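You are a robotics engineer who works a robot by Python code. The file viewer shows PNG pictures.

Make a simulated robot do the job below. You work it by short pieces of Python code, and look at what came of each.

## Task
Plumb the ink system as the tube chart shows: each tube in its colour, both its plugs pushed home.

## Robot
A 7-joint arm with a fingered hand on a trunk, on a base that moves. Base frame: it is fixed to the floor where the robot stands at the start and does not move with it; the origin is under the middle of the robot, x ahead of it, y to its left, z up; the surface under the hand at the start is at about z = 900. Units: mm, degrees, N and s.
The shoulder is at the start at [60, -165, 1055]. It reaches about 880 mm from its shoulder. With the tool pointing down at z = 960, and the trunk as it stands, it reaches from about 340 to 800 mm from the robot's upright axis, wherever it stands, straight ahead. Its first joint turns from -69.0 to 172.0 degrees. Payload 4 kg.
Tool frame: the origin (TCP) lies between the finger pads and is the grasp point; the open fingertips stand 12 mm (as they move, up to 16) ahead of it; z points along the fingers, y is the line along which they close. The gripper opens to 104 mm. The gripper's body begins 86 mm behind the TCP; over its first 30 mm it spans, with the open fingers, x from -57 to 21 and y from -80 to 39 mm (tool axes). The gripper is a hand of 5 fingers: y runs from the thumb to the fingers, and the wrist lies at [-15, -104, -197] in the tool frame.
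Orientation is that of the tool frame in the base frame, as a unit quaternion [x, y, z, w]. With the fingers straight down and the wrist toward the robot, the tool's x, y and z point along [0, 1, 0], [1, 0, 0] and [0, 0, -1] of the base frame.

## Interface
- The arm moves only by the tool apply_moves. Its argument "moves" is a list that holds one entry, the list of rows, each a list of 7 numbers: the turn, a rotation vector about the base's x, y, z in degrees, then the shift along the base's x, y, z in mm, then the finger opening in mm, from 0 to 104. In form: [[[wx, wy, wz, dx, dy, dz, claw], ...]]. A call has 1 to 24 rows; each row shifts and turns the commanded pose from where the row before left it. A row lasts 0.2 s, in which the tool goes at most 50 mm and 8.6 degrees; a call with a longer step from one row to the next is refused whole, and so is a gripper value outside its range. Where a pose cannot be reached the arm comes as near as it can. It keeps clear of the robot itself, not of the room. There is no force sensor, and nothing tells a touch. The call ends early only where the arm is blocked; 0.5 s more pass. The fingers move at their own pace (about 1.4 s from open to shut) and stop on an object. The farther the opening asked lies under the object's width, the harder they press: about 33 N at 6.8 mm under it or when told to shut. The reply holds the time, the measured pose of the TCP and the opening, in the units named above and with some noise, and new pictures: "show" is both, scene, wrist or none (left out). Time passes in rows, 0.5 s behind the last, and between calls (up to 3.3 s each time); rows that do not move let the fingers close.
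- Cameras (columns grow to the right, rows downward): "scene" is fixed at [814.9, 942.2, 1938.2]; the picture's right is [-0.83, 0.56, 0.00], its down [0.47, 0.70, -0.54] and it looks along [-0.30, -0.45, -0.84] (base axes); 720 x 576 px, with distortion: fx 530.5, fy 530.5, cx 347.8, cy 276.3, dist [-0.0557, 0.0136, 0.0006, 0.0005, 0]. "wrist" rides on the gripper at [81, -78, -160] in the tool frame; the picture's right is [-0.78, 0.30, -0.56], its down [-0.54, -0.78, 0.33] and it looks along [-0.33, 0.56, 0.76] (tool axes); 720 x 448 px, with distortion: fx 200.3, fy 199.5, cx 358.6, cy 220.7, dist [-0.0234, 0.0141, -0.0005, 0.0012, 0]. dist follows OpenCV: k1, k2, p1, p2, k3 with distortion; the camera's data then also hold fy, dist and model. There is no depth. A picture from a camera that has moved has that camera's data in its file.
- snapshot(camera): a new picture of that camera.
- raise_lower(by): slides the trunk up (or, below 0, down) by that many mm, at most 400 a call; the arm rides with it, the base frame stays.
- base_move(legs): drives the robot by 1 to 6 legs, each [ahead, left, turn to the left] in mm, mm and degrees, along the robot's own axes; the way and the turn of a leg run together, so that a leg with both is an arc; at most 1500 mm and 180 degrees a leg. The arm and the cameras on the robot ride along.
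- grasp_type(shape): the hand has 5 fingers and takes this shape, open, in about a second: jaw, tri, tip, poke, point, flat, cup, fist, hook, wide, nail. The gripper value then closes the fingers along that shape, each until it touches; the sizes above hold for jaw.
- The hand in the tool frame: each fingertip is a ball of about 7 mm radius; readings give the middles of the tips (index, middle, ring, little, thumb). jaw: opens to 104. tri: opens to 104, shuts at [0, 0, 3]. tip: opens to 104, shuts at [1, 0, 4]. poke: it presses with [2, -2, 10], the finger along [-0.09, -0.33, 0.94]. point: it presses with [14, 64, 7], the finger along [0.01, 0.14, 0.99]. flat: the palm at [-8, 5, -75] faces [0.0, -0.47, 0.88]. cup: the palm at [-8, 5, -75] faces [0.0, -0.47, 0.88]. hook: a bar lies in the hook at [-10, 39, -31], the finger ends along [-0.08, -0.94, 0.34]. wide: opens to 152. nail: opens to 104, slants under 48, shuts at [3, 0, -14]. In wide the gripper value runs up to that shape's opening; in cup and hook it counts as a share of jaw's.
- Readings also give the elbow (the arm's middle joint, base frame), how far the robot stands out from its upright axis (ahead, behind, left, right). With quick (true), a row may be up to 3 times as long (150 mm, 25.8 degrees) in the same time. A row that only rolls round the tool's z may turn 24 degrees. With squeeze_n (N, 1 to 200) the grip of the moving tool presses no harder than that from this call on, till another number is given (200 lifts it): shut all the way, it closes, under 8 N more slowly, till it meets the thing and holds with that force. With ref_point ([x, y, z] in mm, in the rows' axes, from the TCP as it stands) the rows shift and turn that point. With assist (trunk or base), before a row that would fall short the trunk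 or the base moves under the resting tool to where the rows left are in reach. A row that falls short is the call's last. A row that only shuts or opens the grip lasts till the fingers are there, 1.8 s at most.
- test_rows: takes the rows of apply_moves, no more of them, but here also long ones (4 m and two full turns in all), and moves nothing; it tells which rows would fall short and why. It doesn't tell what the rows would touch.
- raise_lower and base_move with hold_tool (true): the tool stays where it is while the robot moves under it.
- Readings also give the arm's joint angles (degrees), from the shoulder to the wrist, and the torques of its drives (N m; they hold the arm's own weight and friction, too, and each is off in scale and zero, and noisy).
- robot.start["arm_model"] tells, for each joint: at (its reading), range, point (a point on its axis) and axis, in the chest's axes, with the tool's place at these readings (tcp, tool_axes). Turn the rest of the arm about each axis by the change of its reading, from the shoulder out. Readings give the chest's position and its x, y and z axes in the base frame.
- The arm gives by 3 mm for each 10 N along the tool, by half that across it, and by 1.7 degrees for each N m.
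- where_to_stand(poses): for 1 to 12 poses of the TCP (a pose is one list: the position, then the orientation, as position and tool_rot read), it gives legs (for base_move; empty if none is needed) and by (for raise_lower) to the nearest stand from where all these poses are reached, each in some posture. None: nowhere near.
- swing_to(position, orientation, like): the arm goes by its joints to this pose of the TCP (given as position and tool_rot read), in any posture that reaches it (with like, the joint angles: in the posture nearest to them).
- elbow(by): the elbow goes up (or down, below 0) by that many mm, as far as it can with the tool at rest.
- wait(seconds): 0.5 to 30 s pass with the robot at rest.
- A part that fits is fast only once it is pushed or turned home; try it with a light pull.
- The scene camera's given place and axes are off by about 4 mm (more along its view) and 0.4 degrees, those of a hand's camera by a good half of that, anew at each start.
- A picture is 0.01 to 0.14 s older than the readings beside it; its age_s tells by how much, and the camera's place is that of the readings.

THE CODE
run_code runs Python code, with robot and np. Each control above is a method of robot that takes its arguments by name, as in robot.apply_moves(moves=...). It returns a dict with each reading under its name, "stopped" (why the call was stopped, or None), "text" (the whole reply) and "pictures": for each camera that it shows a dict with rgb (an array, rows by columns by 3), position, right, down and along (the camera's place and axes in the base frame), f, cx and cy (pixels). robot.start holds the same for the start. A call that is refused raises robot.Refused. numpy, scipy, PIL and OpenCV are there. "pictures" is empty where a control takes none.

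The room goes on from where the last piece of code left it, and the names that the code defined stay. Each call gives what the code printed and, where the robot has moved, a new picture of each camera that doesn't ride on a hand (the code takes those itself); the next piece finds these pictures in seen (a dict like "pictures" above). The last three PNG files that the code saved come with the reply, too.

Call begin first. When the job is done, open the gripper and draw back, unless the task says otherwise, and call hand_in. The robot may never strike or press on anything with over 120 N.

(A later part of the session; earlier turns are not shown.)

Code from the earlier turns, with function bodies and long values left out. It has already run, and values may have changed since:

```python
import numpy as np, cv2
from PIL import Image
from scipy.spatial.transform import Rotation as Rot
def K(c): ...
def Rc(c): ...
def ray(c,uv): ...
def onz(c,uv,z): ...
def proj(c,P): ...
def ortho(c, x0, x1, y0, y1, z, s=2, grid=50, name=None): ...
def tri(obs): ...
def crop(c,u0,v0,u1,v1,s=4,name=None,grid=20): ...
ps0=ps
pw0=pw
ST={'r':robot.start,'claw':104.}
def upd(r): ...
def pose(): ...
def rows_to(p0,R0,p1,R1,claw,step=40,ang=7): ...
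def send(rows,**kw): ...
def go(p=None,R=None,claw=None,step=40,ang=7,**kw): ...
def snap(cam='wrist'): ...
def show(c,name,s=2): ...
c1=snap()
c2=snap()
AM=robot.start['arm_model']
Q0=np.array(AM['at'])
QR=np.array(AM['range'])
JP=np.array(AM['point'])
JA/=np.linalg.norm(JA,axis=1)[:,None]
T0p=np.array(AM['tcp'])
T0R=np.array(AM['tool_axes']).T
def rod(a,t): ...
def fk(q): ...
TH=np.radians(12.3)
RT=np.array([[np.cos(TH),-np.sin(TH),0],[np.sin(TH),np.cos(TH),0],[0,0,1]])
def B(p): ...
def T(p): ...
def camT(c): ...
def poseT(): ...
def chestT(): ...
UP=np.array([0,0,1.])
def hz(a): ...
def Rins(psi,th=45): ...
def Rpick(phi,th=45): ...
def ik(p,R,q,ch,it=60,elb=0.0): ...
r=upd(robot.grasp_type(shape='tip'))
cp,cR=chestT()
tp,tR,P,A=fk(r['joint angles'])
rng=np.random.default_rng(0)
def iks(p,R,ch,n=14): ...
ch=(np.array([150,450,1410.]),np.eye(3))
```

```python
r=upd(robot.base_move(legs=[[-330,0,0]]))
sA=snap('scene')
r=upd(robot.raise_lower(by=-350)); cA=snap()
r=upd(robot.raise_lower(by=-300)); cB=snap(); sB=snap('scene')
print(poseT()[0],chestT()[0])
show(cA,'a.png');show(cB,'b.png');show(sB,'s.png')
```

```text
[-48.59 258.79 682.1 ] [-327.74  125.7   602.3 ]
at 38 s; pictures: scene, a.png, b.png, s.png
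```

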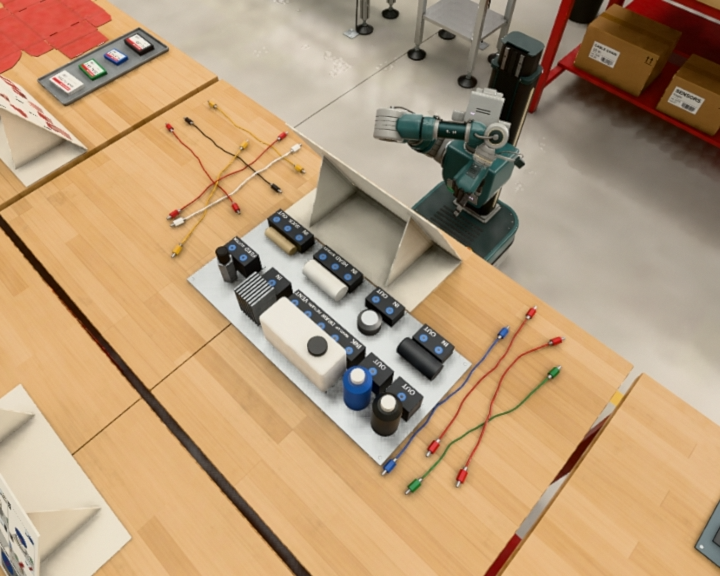

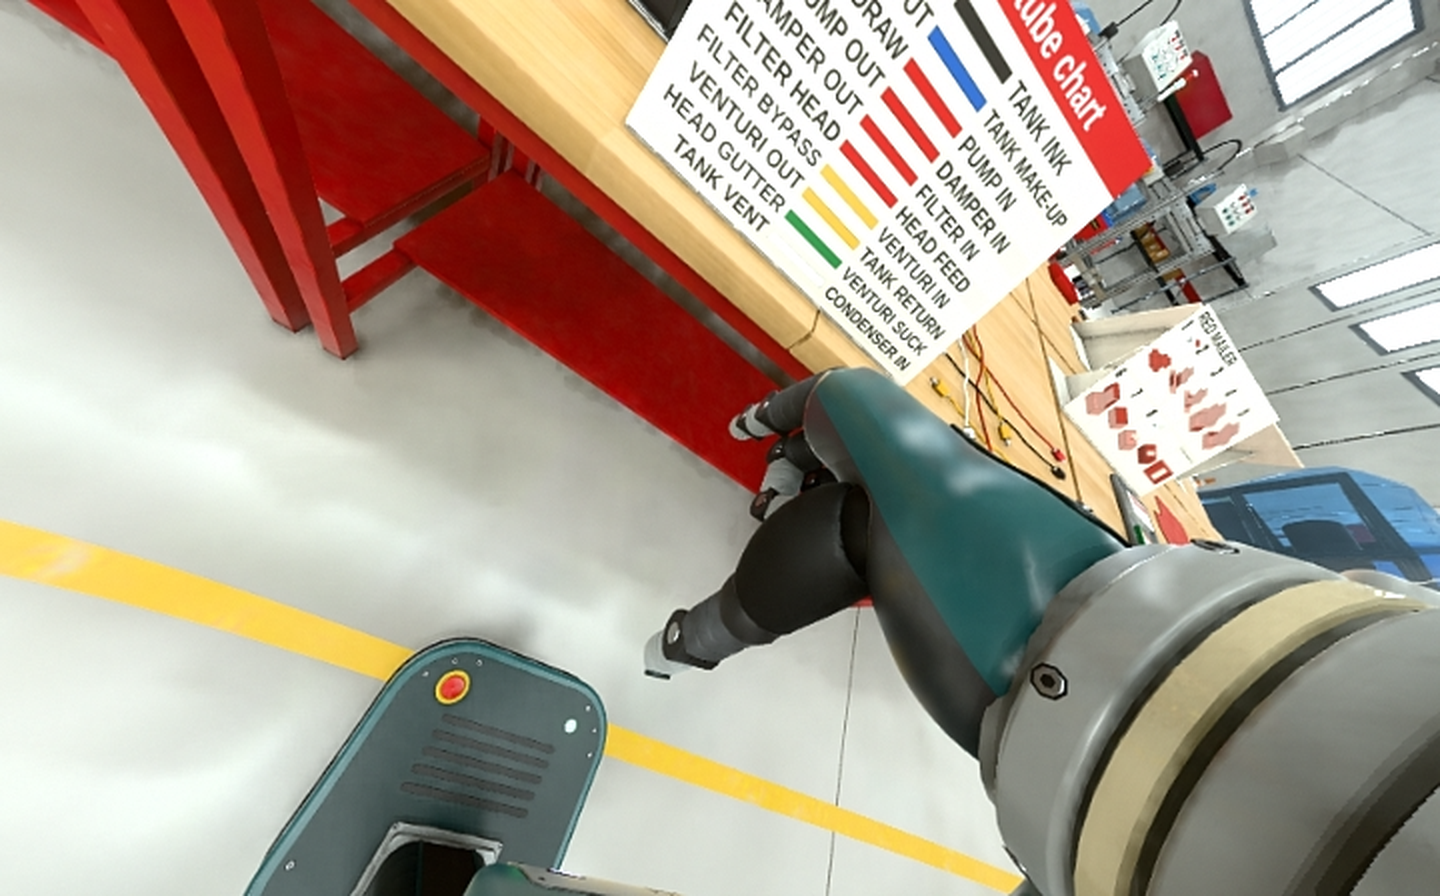

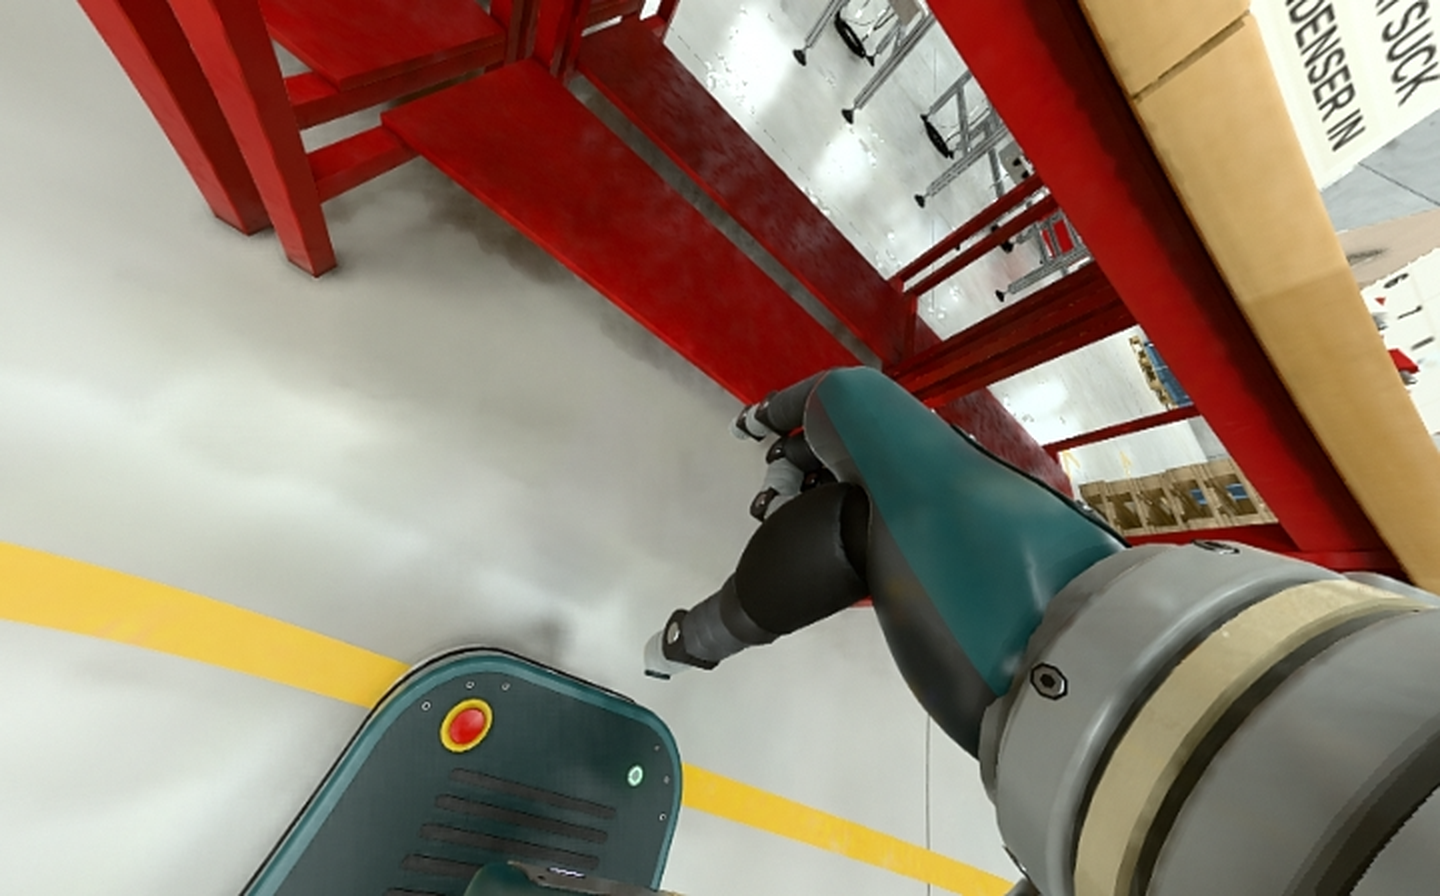

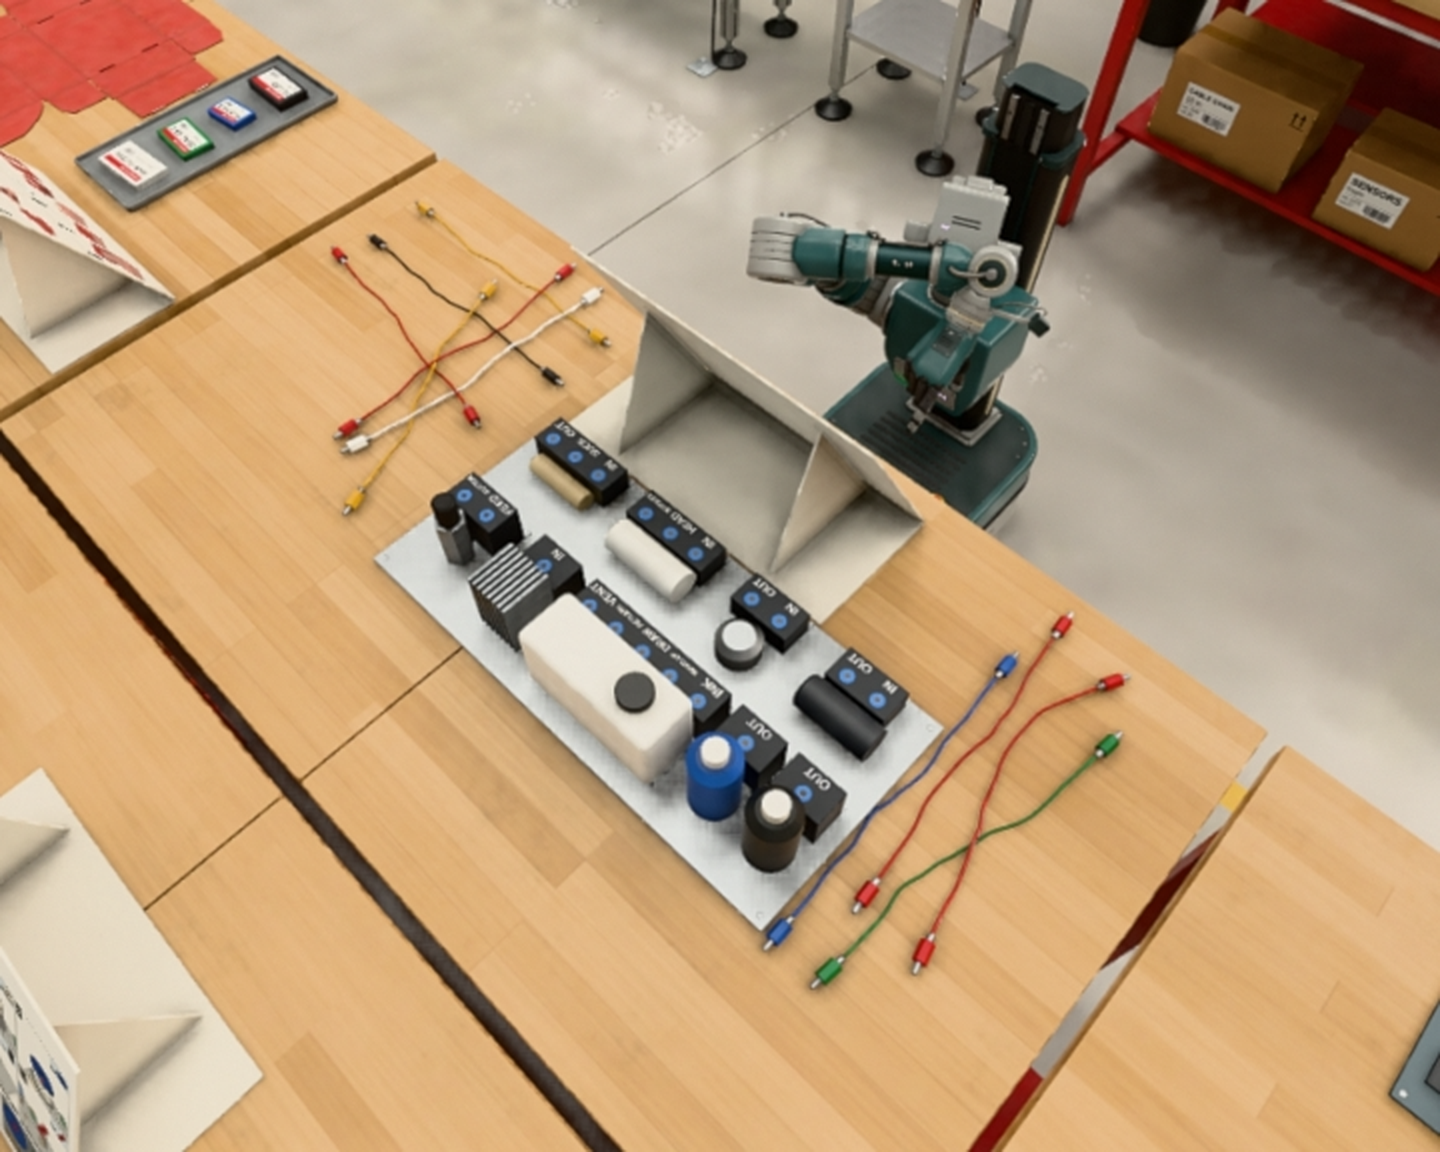

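```python
a,b=camT(cA),camT(cB)
h=lambda *x: np.array(x)/2-.25
print('shelf corner',tri([(a,h(394,243)),(b,h(382,115))]))
print('leg foot',tri([(a,h(343,360)),(b,h(318,277))]), onz(b,h(338,265),0),onz(b,h(289,260),0))
print('shelf edge',onz(b,[h(560,255),h(740,400)],200),onz(a,[h(560,360),h(755,492)],200))
print('estop',tri([(a,h(453,687)),(b,h(467,725))]))
print('base',onz(b,[h(440,655),h(500,650),h(640,705),h(680,750),h(250,890),h(370,710),h(650,890)],230))
print('col',onz(a,[h(398,822),h(503,843)],260))
print('right leg',onz(b,[h(855,603),h(872,603)],0),onz(a,[h(855,603),h(872,603)],0))
print('chart',tri([(a,h(627,122)),(camT(c2),h(373,482))]),tri([(a,h(903,386)),(camT(c1),h(580,597)),(camT(pw0),h(611,593))]),tri([(a,h(1150,168)),(camT(c1),h(731,385)),(camT(pw0),h(826,318))]))
print(tri([(camT(ps0),h(921,523)),(camT(c2),h(511,194))]))
print(T([[67.27,917.54,900],[362,-436,900]]))
```

```text
shelf corner (array([499.63, 854.11, 201.15]), [array([0., 0.]), array([-0., -0.])])
leg foot (array([273.85, 815.1 ,  11.65]), [array([ 0.5, -0. ]), array([-0.6, -0. ])]) [322.66 820.38  -0.  ] [279.71 864.48   0.  ]
shelf edge [[494.96 520.44 200.  ]
 [475.92  49.73 200.  ]] [[ 488.54  429.69  200.  ]
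 [ 485.   -247.82  200.  ]]
estop (array([-209.37,  240.57,  250.37]), [array([-0.,  0.]), array([ 0., -0.])])
base [[-160.18  303.74  230.  ]
 [-134.79  246.78  230.  ]
 [-135.72   39.35  230.  ]
 [-168.87  -44.96  230.  ]
 [-346.89  325.98  230.  ]
 [-223.26  332.52  230.  ]
 [-309.48  -60.47  230.  ]]
col [[-371.52  208.46  260.  ]
 [-371.31   50.18  260.  ]]
right leg [[ 287.41 -629.49    0.  ]
 [ 317.55 -703.9     0.  ]] [[  436.43  -977.54     0.  ]
 [  477.37 -1078.65     0.  ]]
chart (array([286.99, 444.87, 910.23]), [array([-0.5, -0.5]), array([0.7, 0.2])]) (array([284.15,  28.5 , 907.7 ]), [array([-0.3, -0.3]), array([0.1, 0.5]), array([ 0.3, -0.2])]) (array([ 438.34,   23.63, 1164.11]), [array([-0.8, -0.4]), array([0.6, 1.4]), array([ 0.4, -1.2])])
(array([ 464.68,  488.86, 1131.13]), [array([-15.3,  -4.2]), array([-21.9, -10.1])])
[[ 261.19  882.15  900.  ]
 [ 260.81 -503.11  900.  ]]
at 38 s; pictures: none, as the robot has not moved
```

```python
def camC(c,r):
    cp=np.array(r['chest position']);cR=np.array(r['chest axes']).T
    d=dict(c); d['position']=cR.T@(c['position']-cp)
    for k in('right','down','along'): d[k]=cR.T@c[k]
    return d
k0=camC(ps0,robot.start); kB=camC(sB,sB['r'])
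print(tri([(k0,h(790,283)),(kB,h(960,418))]))
print(tri([(k0,h(893,130)),(kB,h(1036,300))]))
upd(robot.raise_lower(by=400)); upd(robot.raise_lower(by=400))
r=upd(robot.base_move(legs=[[330,0,0]])); print(r['text'])
sC=snap('scene'); show(sC,'s.png')
for zz in (-300,-250,-200,-150): print(zz,onz(k0,h(790,283),zz),onz(k0,h(722,218),zz),onz(k0,h(885,235),zz))
```

```text
(array([  96.52,  108.97, -133.39]), [array([-0.7,  1.2]), array([ 0.4, -0.9])])
(array([-41.55, 119.68,  63.18]), [array([-0.2,  0.3]), array([ 0.1, -0.2])])
time: 52.6
position: [228.3, 315.8, 1481.3]
tool_rot: [0.623, 0.782, -0.001, -0.001]
opening: 99.1
shape: tip
fingertips: [[-0.5, 57.3, 1.8], [-9.3, -4.6, -46.8], [-24.9, -7.4, -55.2], [-35.6, -7.6, -62.2], [0.8, -59.2, 1.5]]
joint angles: [131.0, 4.3, -66.1, 110.0, 102.8, -111.1, 109.0]
joint torques: [12.03, 3.1, 5.63, -4.28, -0.59, -0.27, 0.1]
elbow: [322.2, 27.9, 1629.4]
trunk travel left (down, up): [-895.0, 15.0]
robot x, y, heading: [-21.5, 126.8, 12.7]
stands out: [396.0, 240.0, 240.0, 246.0]
chest position: [-18.1, 126.7, 1400.0]
chest axes: [[0.9751, 0.2216, -0.0022], [-0.2216, 0.9751, 0.0007], [0.0023, -0.0002, 1.0]]
-300 [ -25.56  -30.79 -300.  ] [ -25.27 -220.36 -300.  ] [-225.38  -34.36 -300.  ]
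-250 [   9.79   10.36 -250.  ] [  10.07 -171.21 -250.  ] [-181.6     6.94 -250.  ]
-200 [  45.14   51.51 -200.  ] [  45.4  -122.06 -200.  ] [-137.81   48.23 -200.  ]
-150 [  80.49   92.65 -150.  ] [  80.74  -72.91 -150.  ] [ -94.03   89.53 -150.  ]
at 53 s; pictures: scene, s.png
```

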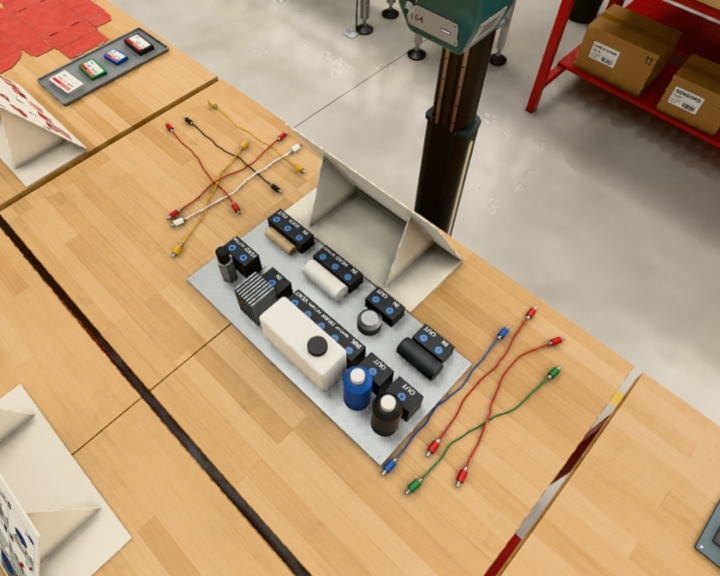

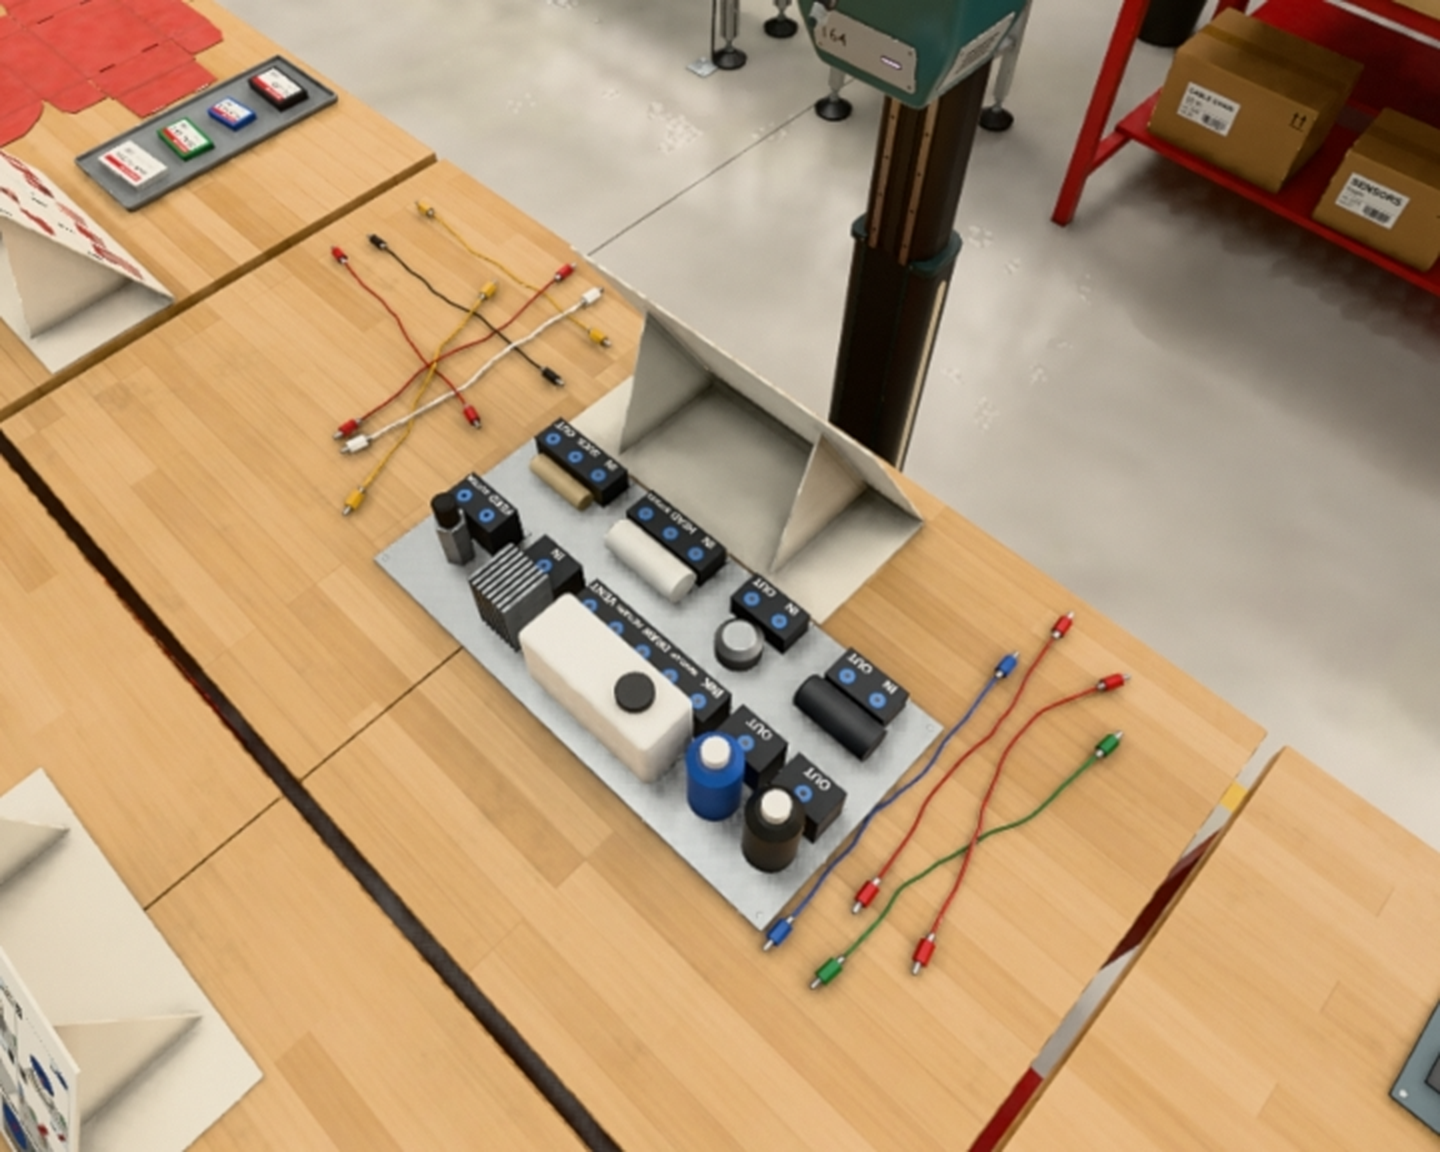

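```python
def robT():
    x,y,hd=ST['r']['robot x, y, heading']; p=T([x,y,0]); return p[0],p[1],hd-12.3
def base_to(u,v,hd=0,**kw):
    u0,v0,h0=robT()
    d=np.array([u-u0,v-v0]); legs=[]
    if abs(hd-h0)>0.7:
        legs.append([0,0,float(hd-h0)]); hh=np.radians(hd)
    else: hh=np.radians(h0)
    ah=d[0]*np.cos(hh)+d[1]*np.sin(hh); lf=-d[0]*np.sin(hh)+d[1]*np.cos(hh)
    if np.hypot(ah,lf)>3: legs.append([float(ah),float(lf),0])
    if legs: upd(robot.base_move(legs=legs,**kw))
    return robT()
print(base_to(200,400))
# obstacles in table frame
CH0=np.array([285,905.]);CH1=np.array([439,1165.])
def d_chart(P):
    P=np.atleast_2d(P); q=P[:,[0,2]]-CH0; d=CH1-CH0; t=np.clip(q@d/(d@d),0,1)
    dd=np.linalg.norm(q-t[:,None]*d,axis=1); dv=np.maximum(0,np.maximum(24-P[:,1],P[:,1]-446))
    return np.hypot(dd,dv)-3
def seg(a,b,n=8): return a+(b-a)*np.linspace(0,1,n)[:,None]
HAND=np.array([[0,14,3,8],[0,-14,3,8],[2,24,-15,9],[2,36,-35,10],[3,34,-60,12],[-12,33,-35,10],[-28,28,-40,10],[-43,24,-48,9],[-43,22,-72,12],[-20,28,-70,14],[0,-24,-15,10],[3,-34,-40,12],[3,-42,-65,18],[0,-45,-90,24],[-15,0,-90,32],[-15,-25,-110,36],[-15,-55,-135,42],[-15,-80,-165,42],[-15,-104,-197,52],[81,-78,-160,20],[88,-90,-176,28],[45,-80,-165,20]],float)
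def body(q,ch):
    tp,tR,P,A=fk(q); cp,cR=ch; P=P@cR.T+cp; tp=cR@tp+cp; tR=cR@tR
    pts=[seg(P[1],P[3]),seg(P[3],P[5])]; rad=[np.full(8,62.),np.linspace(62,48,8)]
    pts.append(HAND[:,:3]@tR.T+tp); rad.append(HAND[:,3])
    return np.vstack(pts),np.concatenate(rad)
ch=chestT(); print(ch[0])
for psi in (60,90,120,150,180):
    o=iks([620,330,1200],Rins(psi),ch,n=16)
    for m,q,P in o[:4]:
        pts,rad=body(q,ch); print(psi,round(m),q.round(),P[3].round(),round((d_chart(pts)-rad).min()))
```

```text
(np.float64(198.60639020547927), np.float64(403.4518084846676), 0.5)
[ 199.65  401.69 1400.9 ]
90 6 [  46.   76.  -59.  138. -129.   37.  -92.] [ 339.  -87. 1339.] 111
90 6 [  17.   64.  -24.  138. -124.   50. -106.] [ 321.  -65. 1258.] 69
90 6 [  56.   77.  -71.  138. -131.   35.  -89.] [ 343.  -89. 1354.] 118
90 6 [   9.   52.  -12.  138. -123.   61. -115.] [ 312.  -27. 1194.] 35
120 24 [ 33.  62. -36. 120. 100. -54.  23.] [ 366.  -58. 1270.] 63
120 24 [ 25.  55. -23. 120.  95. -63.  24.] [ 363.  -36. 1226.] 30
120 24 [ 21.  47. -15. 120.  90. -71.  25.] [ 362.   -9. 1190.] -1
120 24 [ 21.  47. -14. 120.  90. -72.  25.] [ 362.   -6. 1187.] -3
150 41 [ 57.  54. -58. 101. 123. -72.  -9.] [ 443.  -27. 1294.] 74
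150 35 [ 46.  49. -42. 101. 115. -80.  -4.] [ 439.   -8. 1249.] 25
150 34 [ 45.  48. -40. 101. 114. -81.  -4.] [ 439.   -5. 1245.] 20
150 32 [ 44.  47. -38. 101. 112. -83.  -3.] [ 439.    0. 1236.] 10
180 27 [ 80.  42. -88.  84. -41.  88. 145.] [ 521.   25. 1358.] 139
180 22 [ 71.  41. -73.  84. 131. -93. -30.] [ 516.   30. 1320.] 106
180 18 [ 65.  39. -63.  84. 126. -97. -27.] [ 513.   38. 1293.] 83
180 17 [ 64.  39. -62.  84. 125. -98. -26.] [ 512.   40. 1289.] 79
at 55 s; pictures: scene
```

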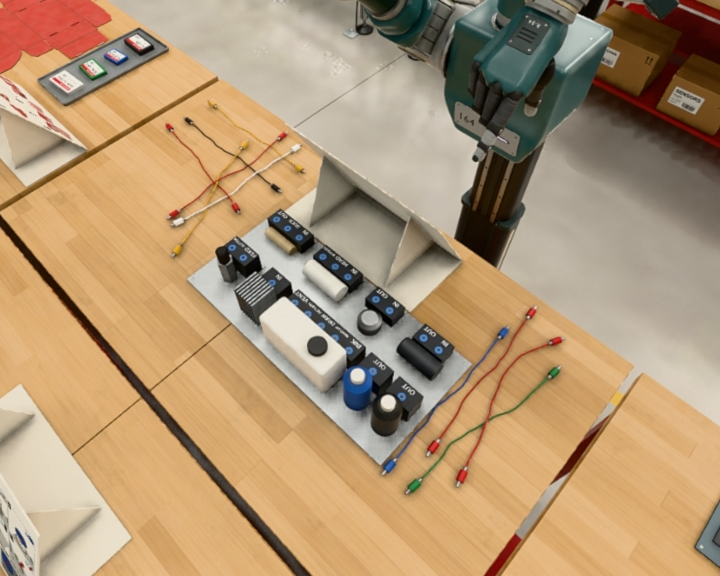

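```python
def quat(Rt): return [float(x) for x in Rot.from_matrix(RT@Rt).as_quat()]
def swing(p,R,like=None):
    kw={} if like is None else {'like':[float(x) for x in like]}
    return upd(robot.swing_to(position=[float(x) for x in B(p)],orientation=quat(R),**kw))
def goT(p=None,R=None,**kw):
    return go(None if p is None else B(p),None if R is None else RT@R,**kw)
def stat():
    r=ST['r'];p,R=poseT();pts,rad=body(r['joint angles'],chestT())
    print('t',r['time'],'tcp',p,'q',np.round(r['joint angles']),'elb',T(r['elbow']).round(),'open',r['opening'],'chart clr',round((d_chart(pts)-rad).min()),'chest',chestT()[0].round())
def snapT(cam='wrist'): return camT(snap(cam))
swing([620,330,1260],Rins(150),[65,54,-62,101,123,-72,-9]); stat()
V=[snapT()]; show(V[0],'w.png')
```

```text
t 58.4 tcp [ 619.93  330.93 1259.9 ] q [ 65.  55. -58. 103. 126. -74.  -2.] elb [ 454.  -32. 1322.] open 99.1 chart clr 101 chest [ 202.  397. 1399.]
at 58 s; pictures: scene, w.png
```

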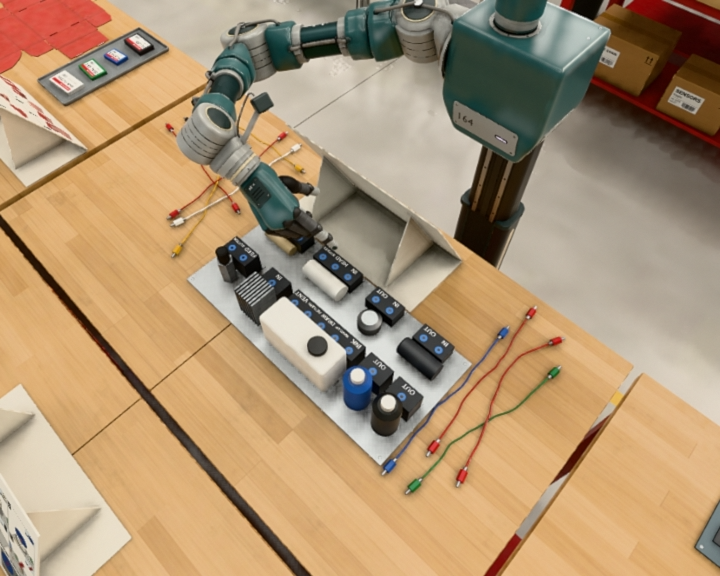

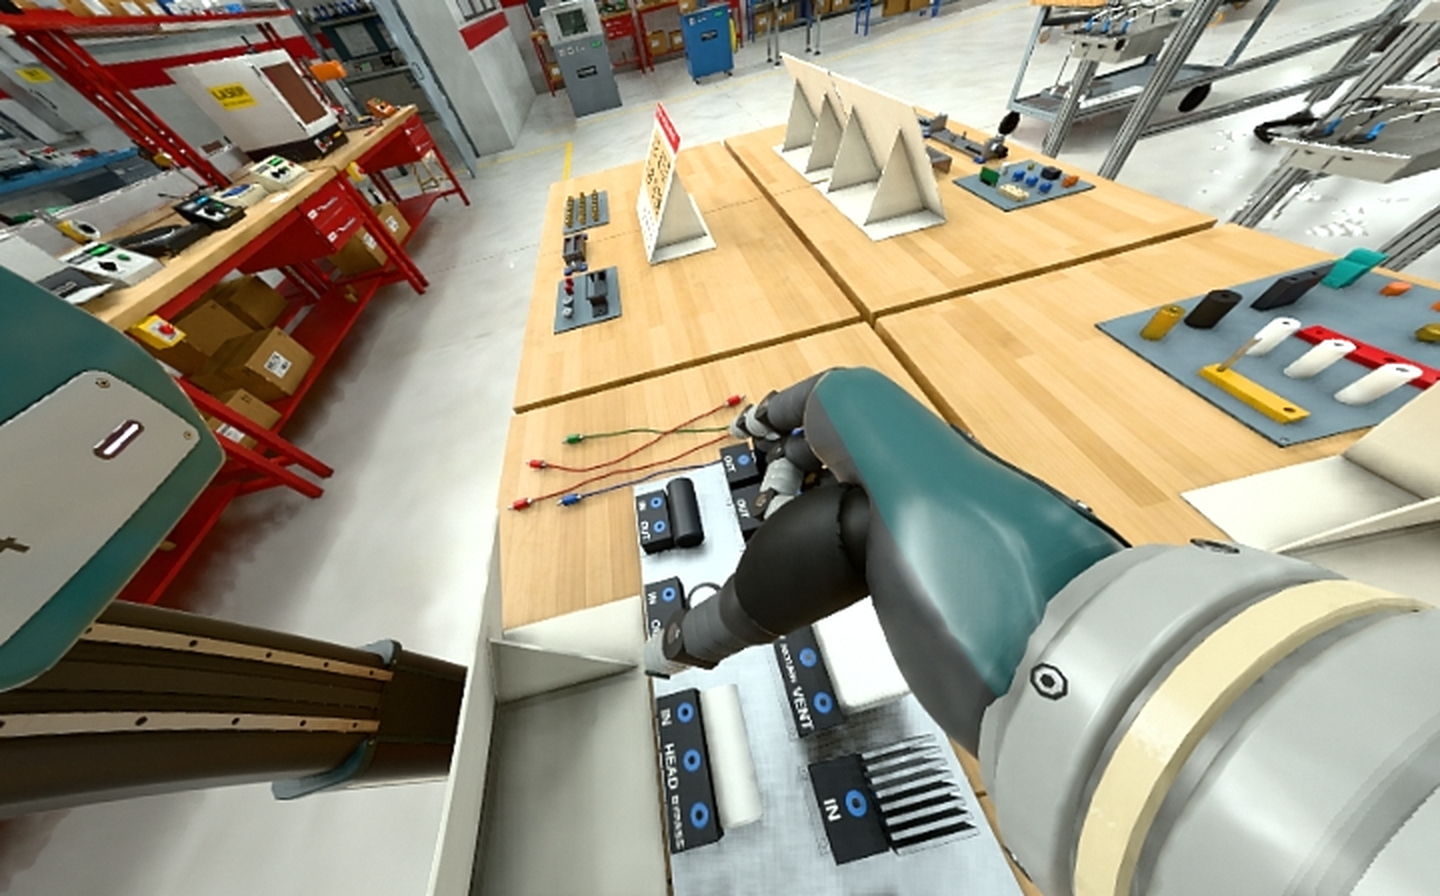

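```python
S0=camT(ps0); C1=camT(c1); C2=camT(c2)
print('ink cap',tri([(S0,h(775,802)),(C2,h(523,115))]))
print('mk cap',tri([(S0,h(715,748)),(C2,h(578,164))]))
print('tank cap',tri([(S0,h(634,690)),(C2,h(644,220)),(C1,h(374,70))]))
print('head',tri([(S0,h(444,500)),(C1,h(649,265))]))
print('cond port',tri([(S0,h(544,566)),(V[0],h(855,803)),(C1,h(547,256))]))
print('filter in',tri([(S0,h(696,553)),(V[0],h(685,712))]))
print('gusset tip',tri([(S0,h(777,570)),(V[0],h(637,667))]),'top',tri([(S0,h(820,437)),(V[0],h(493,643))]))
def simpath(p1,R1,q=None,p0=None,R0=None,ch=None,n=None):
    if q is None: q=np.array(ST['r']['joint angles']); p0,R0=poseT()
    if ch is None: ch=chestT()
    rv=Rot.from_matrix(R1@R0.T).as_rotvec(); dp=np.array(p1)-p0
    n=n or max(2,int(np.linalg.norm(dp)/25),int(np.degrees(np.linalg.norm(rv))/6))
    clr=1e9;emax=0
    for t in np.linspace(0,1,n+1)[1:]:
        q,e,P=ik(p0+t*dp,Rot.from_rotvec(rv*t).as_matrix()@R0,q,ch,it=6)
        pts,rad=body(q,ch); clr=min(clr,(d_chart(pts)-rad).min()); emax=max(emax,e)
    return q,clr,emax
def test(p1,R1):
    p0,R0=pose(); rows=rows_to(p0,R0,B(p1),RT@R1,ST['claw'],60,12)[:24]
    return robot.test_rows(moves=[[[float(x) for x in q] for q in rows]])['text'].split('\n')[0]
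def sgo(p1=None,R1=None,minclr=25,step=40,ang=7,chunk=4,verbose=True,**kw):
    p0,R0=poseT()
    p1=p0 if p1 is None else np.array(p1,float); R1=R0 if R1 is None else R1
    q,clr,e=simpath(p1,R1); t=test(p1,R1)
    if clr<minclr or not t.startswith('every'):
        print('NOT MOVING: clr',round(clr),'err',round(e,1),q.round(),t); return False
    p0,R0=pose(); rows=rows_to(p0,R0,B(p1),RT@R1,ST['claw'],step,ang)
    n=24 if clr>120 else chunk
    for i in range(0,len(rows),n):
        r=send(rows[i:i+n],**kw)
        if r.get('stopped'): stat(); return False
        if i+n<len(rows):
            q,clr,e=simpath(p1,R1)
            if clr<minclr: print('HALT clr',clr); stat(); return False
    if verbose: stat()
    return True
V=V[:1]
if sgo([720,330,1200],Rins(135)): V.append(snapT())
if sgo([720,330,1100],Rins(135)): V.append(snapT())
show(V[-1],'w.png')
```

```text
ink cap (array([ 711.84,  573.76, 1022.03]), [array([0.4, 0.1]), array([0.4, 0.2])])
mk cap (array([ 710.99,  498.61, 1020.46]), [array([0.1, 0. ]), array([0.1, 0. ])])
tank cap (array([ 719.68,  400.05, 1015.44]), [array([-0.2, -0.2]), array([-0.2, -0.6]), array([0.4, 0.9])])
head (array([ 700.2,   84.4, 1004.3]), [array([-0.4, -0.3]), array([-0.4,  0. ])])
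cond port (array([665.3 , 198.43, 959.09]), [array([-0.9, -1.4]), array([-0.3, -4.1]), array([0.4, 1.2])])
filter in (array([522.73, 295.02, 923.3 ]), [array([ 0.1, -0. ]), array([0.1, 0. ])])
gusset tip (array([459.  , 361.71, 883.43]), [array([-1. ,  0.7]), array([-1.1, -0.2])]) top (array([ 404.4 ,  361.49, 1087.42]), [array([ 1.1, -1.4]), array([ 2.4, -0.2])])
t 59.8 tcp [ 719.17  328.43 1200.8 ] q [ 63.  49. -61.  89. 119. -66.  -3.] elb [ 476.  -11. 1301.] open 99.1 chart clr 79 chest [ 202.  398. 1401.]
t 61.0 tcp [ 720.69  329.74 1098.8 ] q [ 54.  46. -63.  82. 118. -61. -15.] elb [ 467.    7. 1260.] open 99.1 chart clr 36 chest [ 201.  398. 1399.]
at 61 s; pictures: scene, w.png
```

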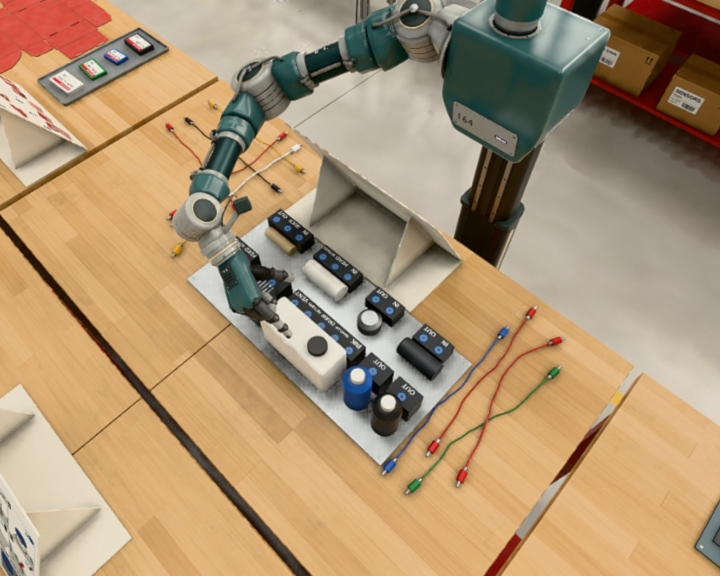

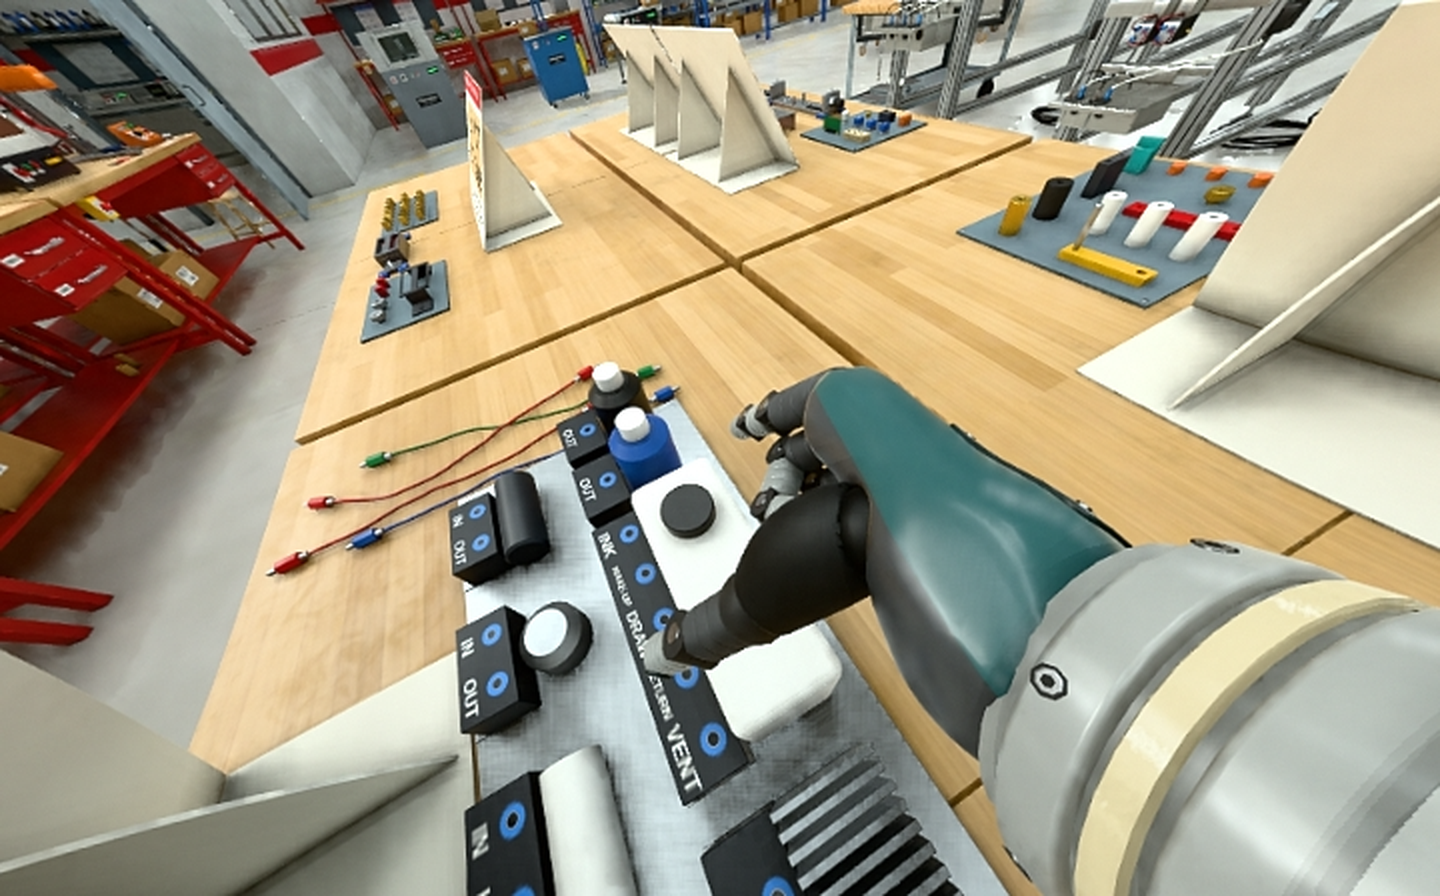

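```python
r=upd(robot.elbow(by=60)); stat()
go(claw=30)
for p,psi,th in [([720,430,1080],135,45),([720,560,1080],135,45),([660,600,1080],150,45),([600,470,1070],150,45),([600,330,1070],150,45)]:
    if sgo(p,Rins(psi,th)): V.append(snapT())
print(len(V))
show(V[-1],'w.png');show(V[-3],'w2.png')
```

```text
t 62.1 tcp [ 721.26  330.95 1098.4 ] q [ 69.  48. -88.  82. 136. -52. -23.] elb [ 485.   -5. 1316.] open 99.1 chart clr 97 chest [ 203.  399. 1402.]
t 65.0 tcp [ 718.46  428.89 1081.4 ] q [ 70.  38. -92.  82. 131. -42. -15.] elb [ 522.   44. 1305.] open 29.6 chart clr 94 chest [ 201.  399. 1400.]
t 66.4 tcp [ 718.68  559.95 1079.4 ] q [ 73.  22. -97.  76. 127. -32.  -5.] elb [ 568.  132. 1301.] open 29.6 chart clr 105 chest [ 202.  399. 1401.]
t 67.4 tcp [ 662.85  602.42 1080.9 ] q [ 72.  14. -95.  74. 130. -42. -13.] elb [ 579.  175. 1296.] open 29.6 chart clr 101 chest [ 202.  400. 1400.]
t 68.8 tcp [ 601.52  469.02 1068.8 ] q [ 70.  38. -98.  97. 128. -39. -16.] elb [ 518.   46. 1302.] open 29.6 chart clr 91 chest [ 201.  398. 1399.]
t 70.2 tcp [ 600.13  328.39 1069.6 ] q [ 65.  56. -91.  97. 134. -53. -31.] elb [ 449.  -33. 1316.] open 29.6 chart clr 77 chest [ 201.  397. 1401.]
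8
at 70 s; pictures: scene, w.png, w2.png
```

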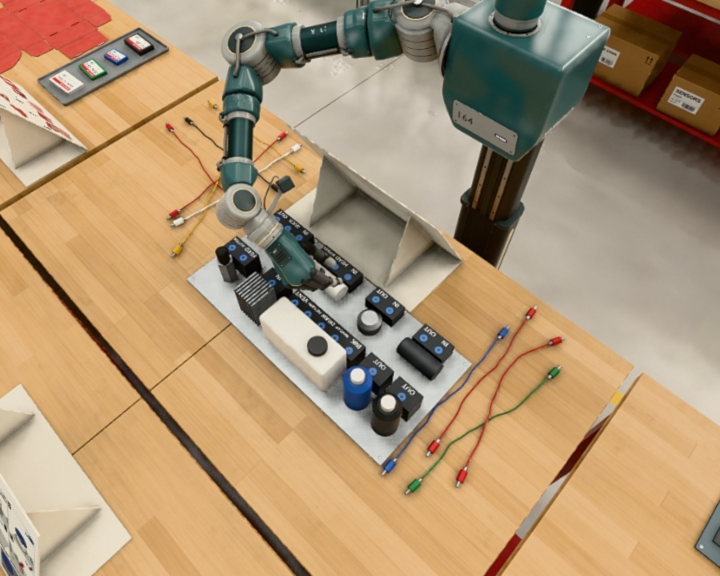

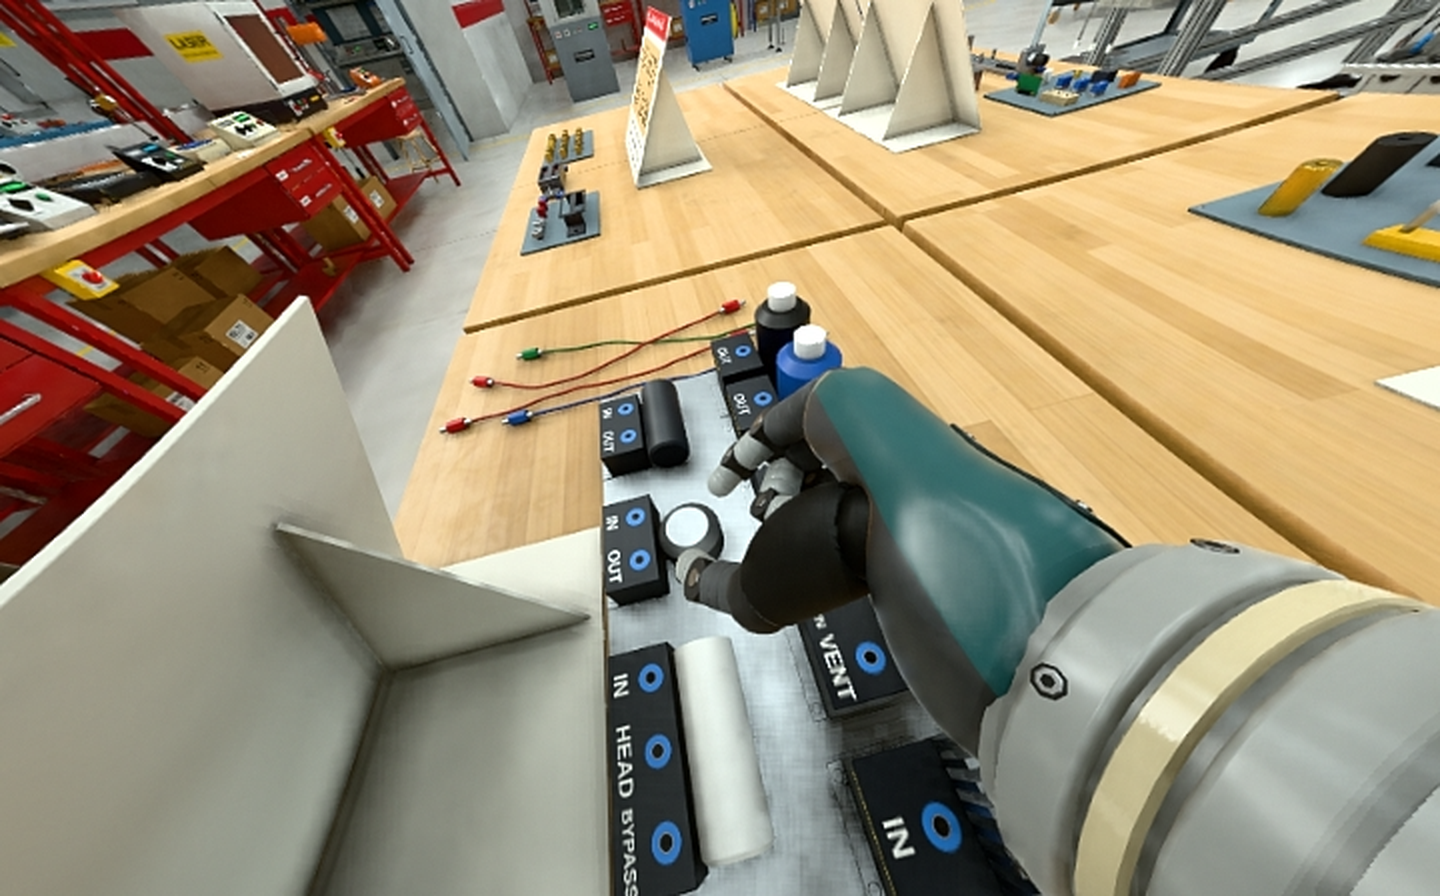

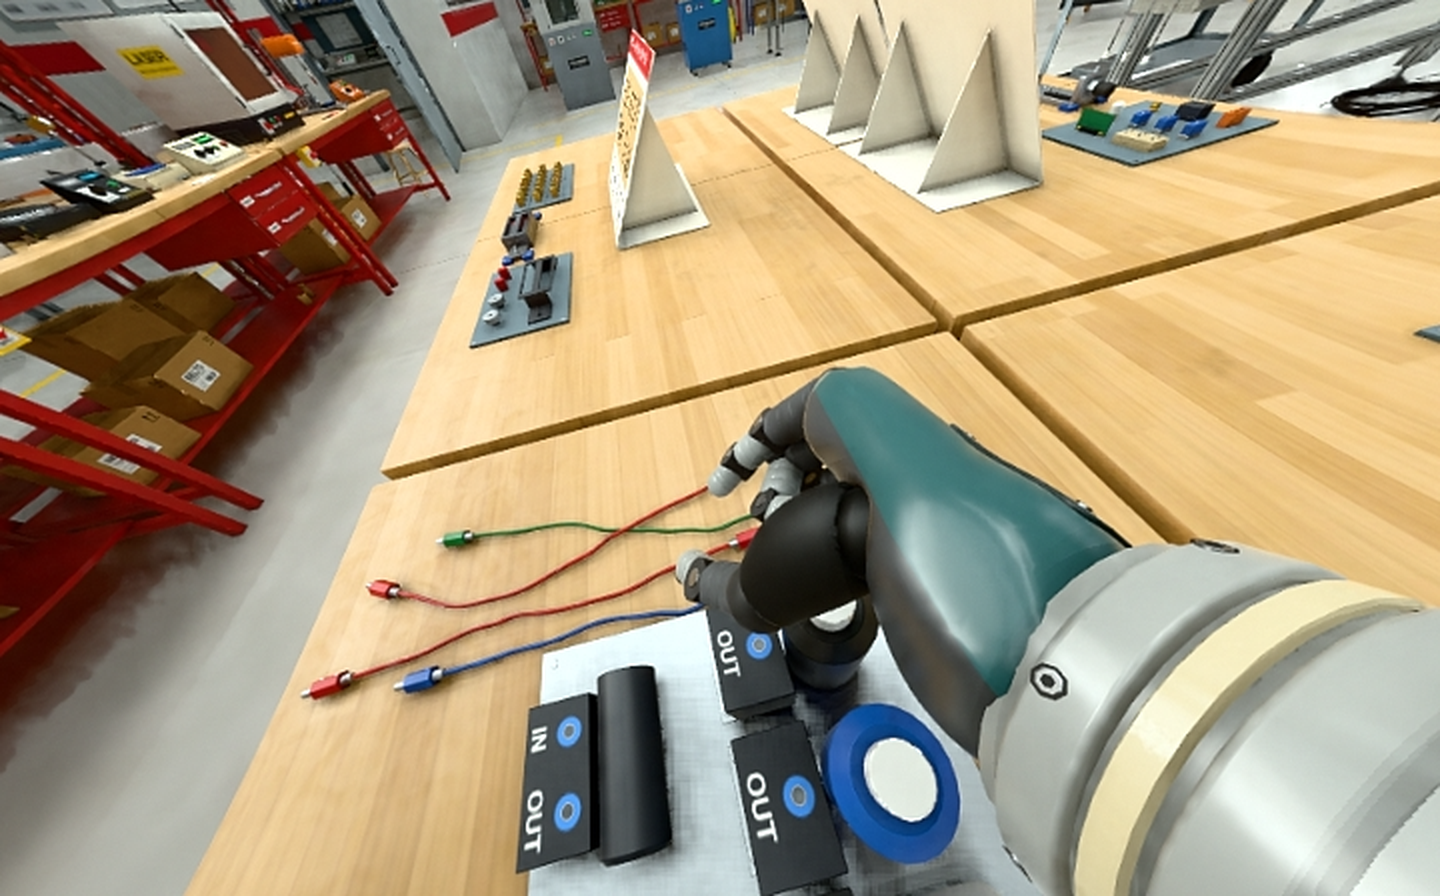

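```python
print(base_to(200,260)); stat(); V.append(snapT())
for p,psi,th in [([620,90,1070],150,45),([720,150,1070],120,45),([720,130,1080],100,60),([620,130,1070],180,35),([620,0,1070],170,30)]:
    if sgo(p,Rins(psi,th)): V.append(snapT())
print(len(V))
show(V[-1],'w.png');show(V[-3],'w2.png')
```

```text
(np.float64(196.18938182290407), np.float64(259.0520921744249), 0.29999999999999893)
t 72.3 tcp [ 601.33  183.2  1069.8 ] q [ 65.  56. -91.  97. 134. -53. -31.] elb [ 454. -177. 1312.] open 29.6 chart clr 130 chest [ 203.  253. 1402.]
t 73.3 tcp [ 618.41   91.15 1069.7 ] q [ 64.  61. -88.  88. 138. -66. -42.] elb [ 427. -195. 1327.] open 29.6 chart clr 164 chest [ 202.  252. 1402.]
t 74.8 tcp [ 720.22  149.2  1071.1 ] q [ 66.  57. -90.  89. 136. -37. -19.] elb [ 446. -183. 1318.] open 29.6 chart clr 152 chest [ 202.  252. 1400.]
t 76.1 tcp [ 721.4   130.21 1077.7 ] q [ 47.  64. -75.  95. 148. -24. -18.] elb [ 389. -201. 1287.] open 29.6 chart clr 128 chest [ 202.  253. 1399.]
t 79.0 tcp [ 619.27  130.78 1071.1 ] q [ 61.  47. -76.  84. 121. -85. -48.] elb [ 478. -140. 1281.] open 29.6 chart clr 118 chest [ 203.  253. 1399.]
t 80.4 tcp [ 620.66    0.08 1070.2 ] q [ 57.  63. -71.  82. 123. -84. -59.] elb [ 407. -197. 1311.] open 29.6 chart clr 165 chest [ 202.  251. 1401.]
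14
at 80 s; pictures: scene, w.png, w2.png
```

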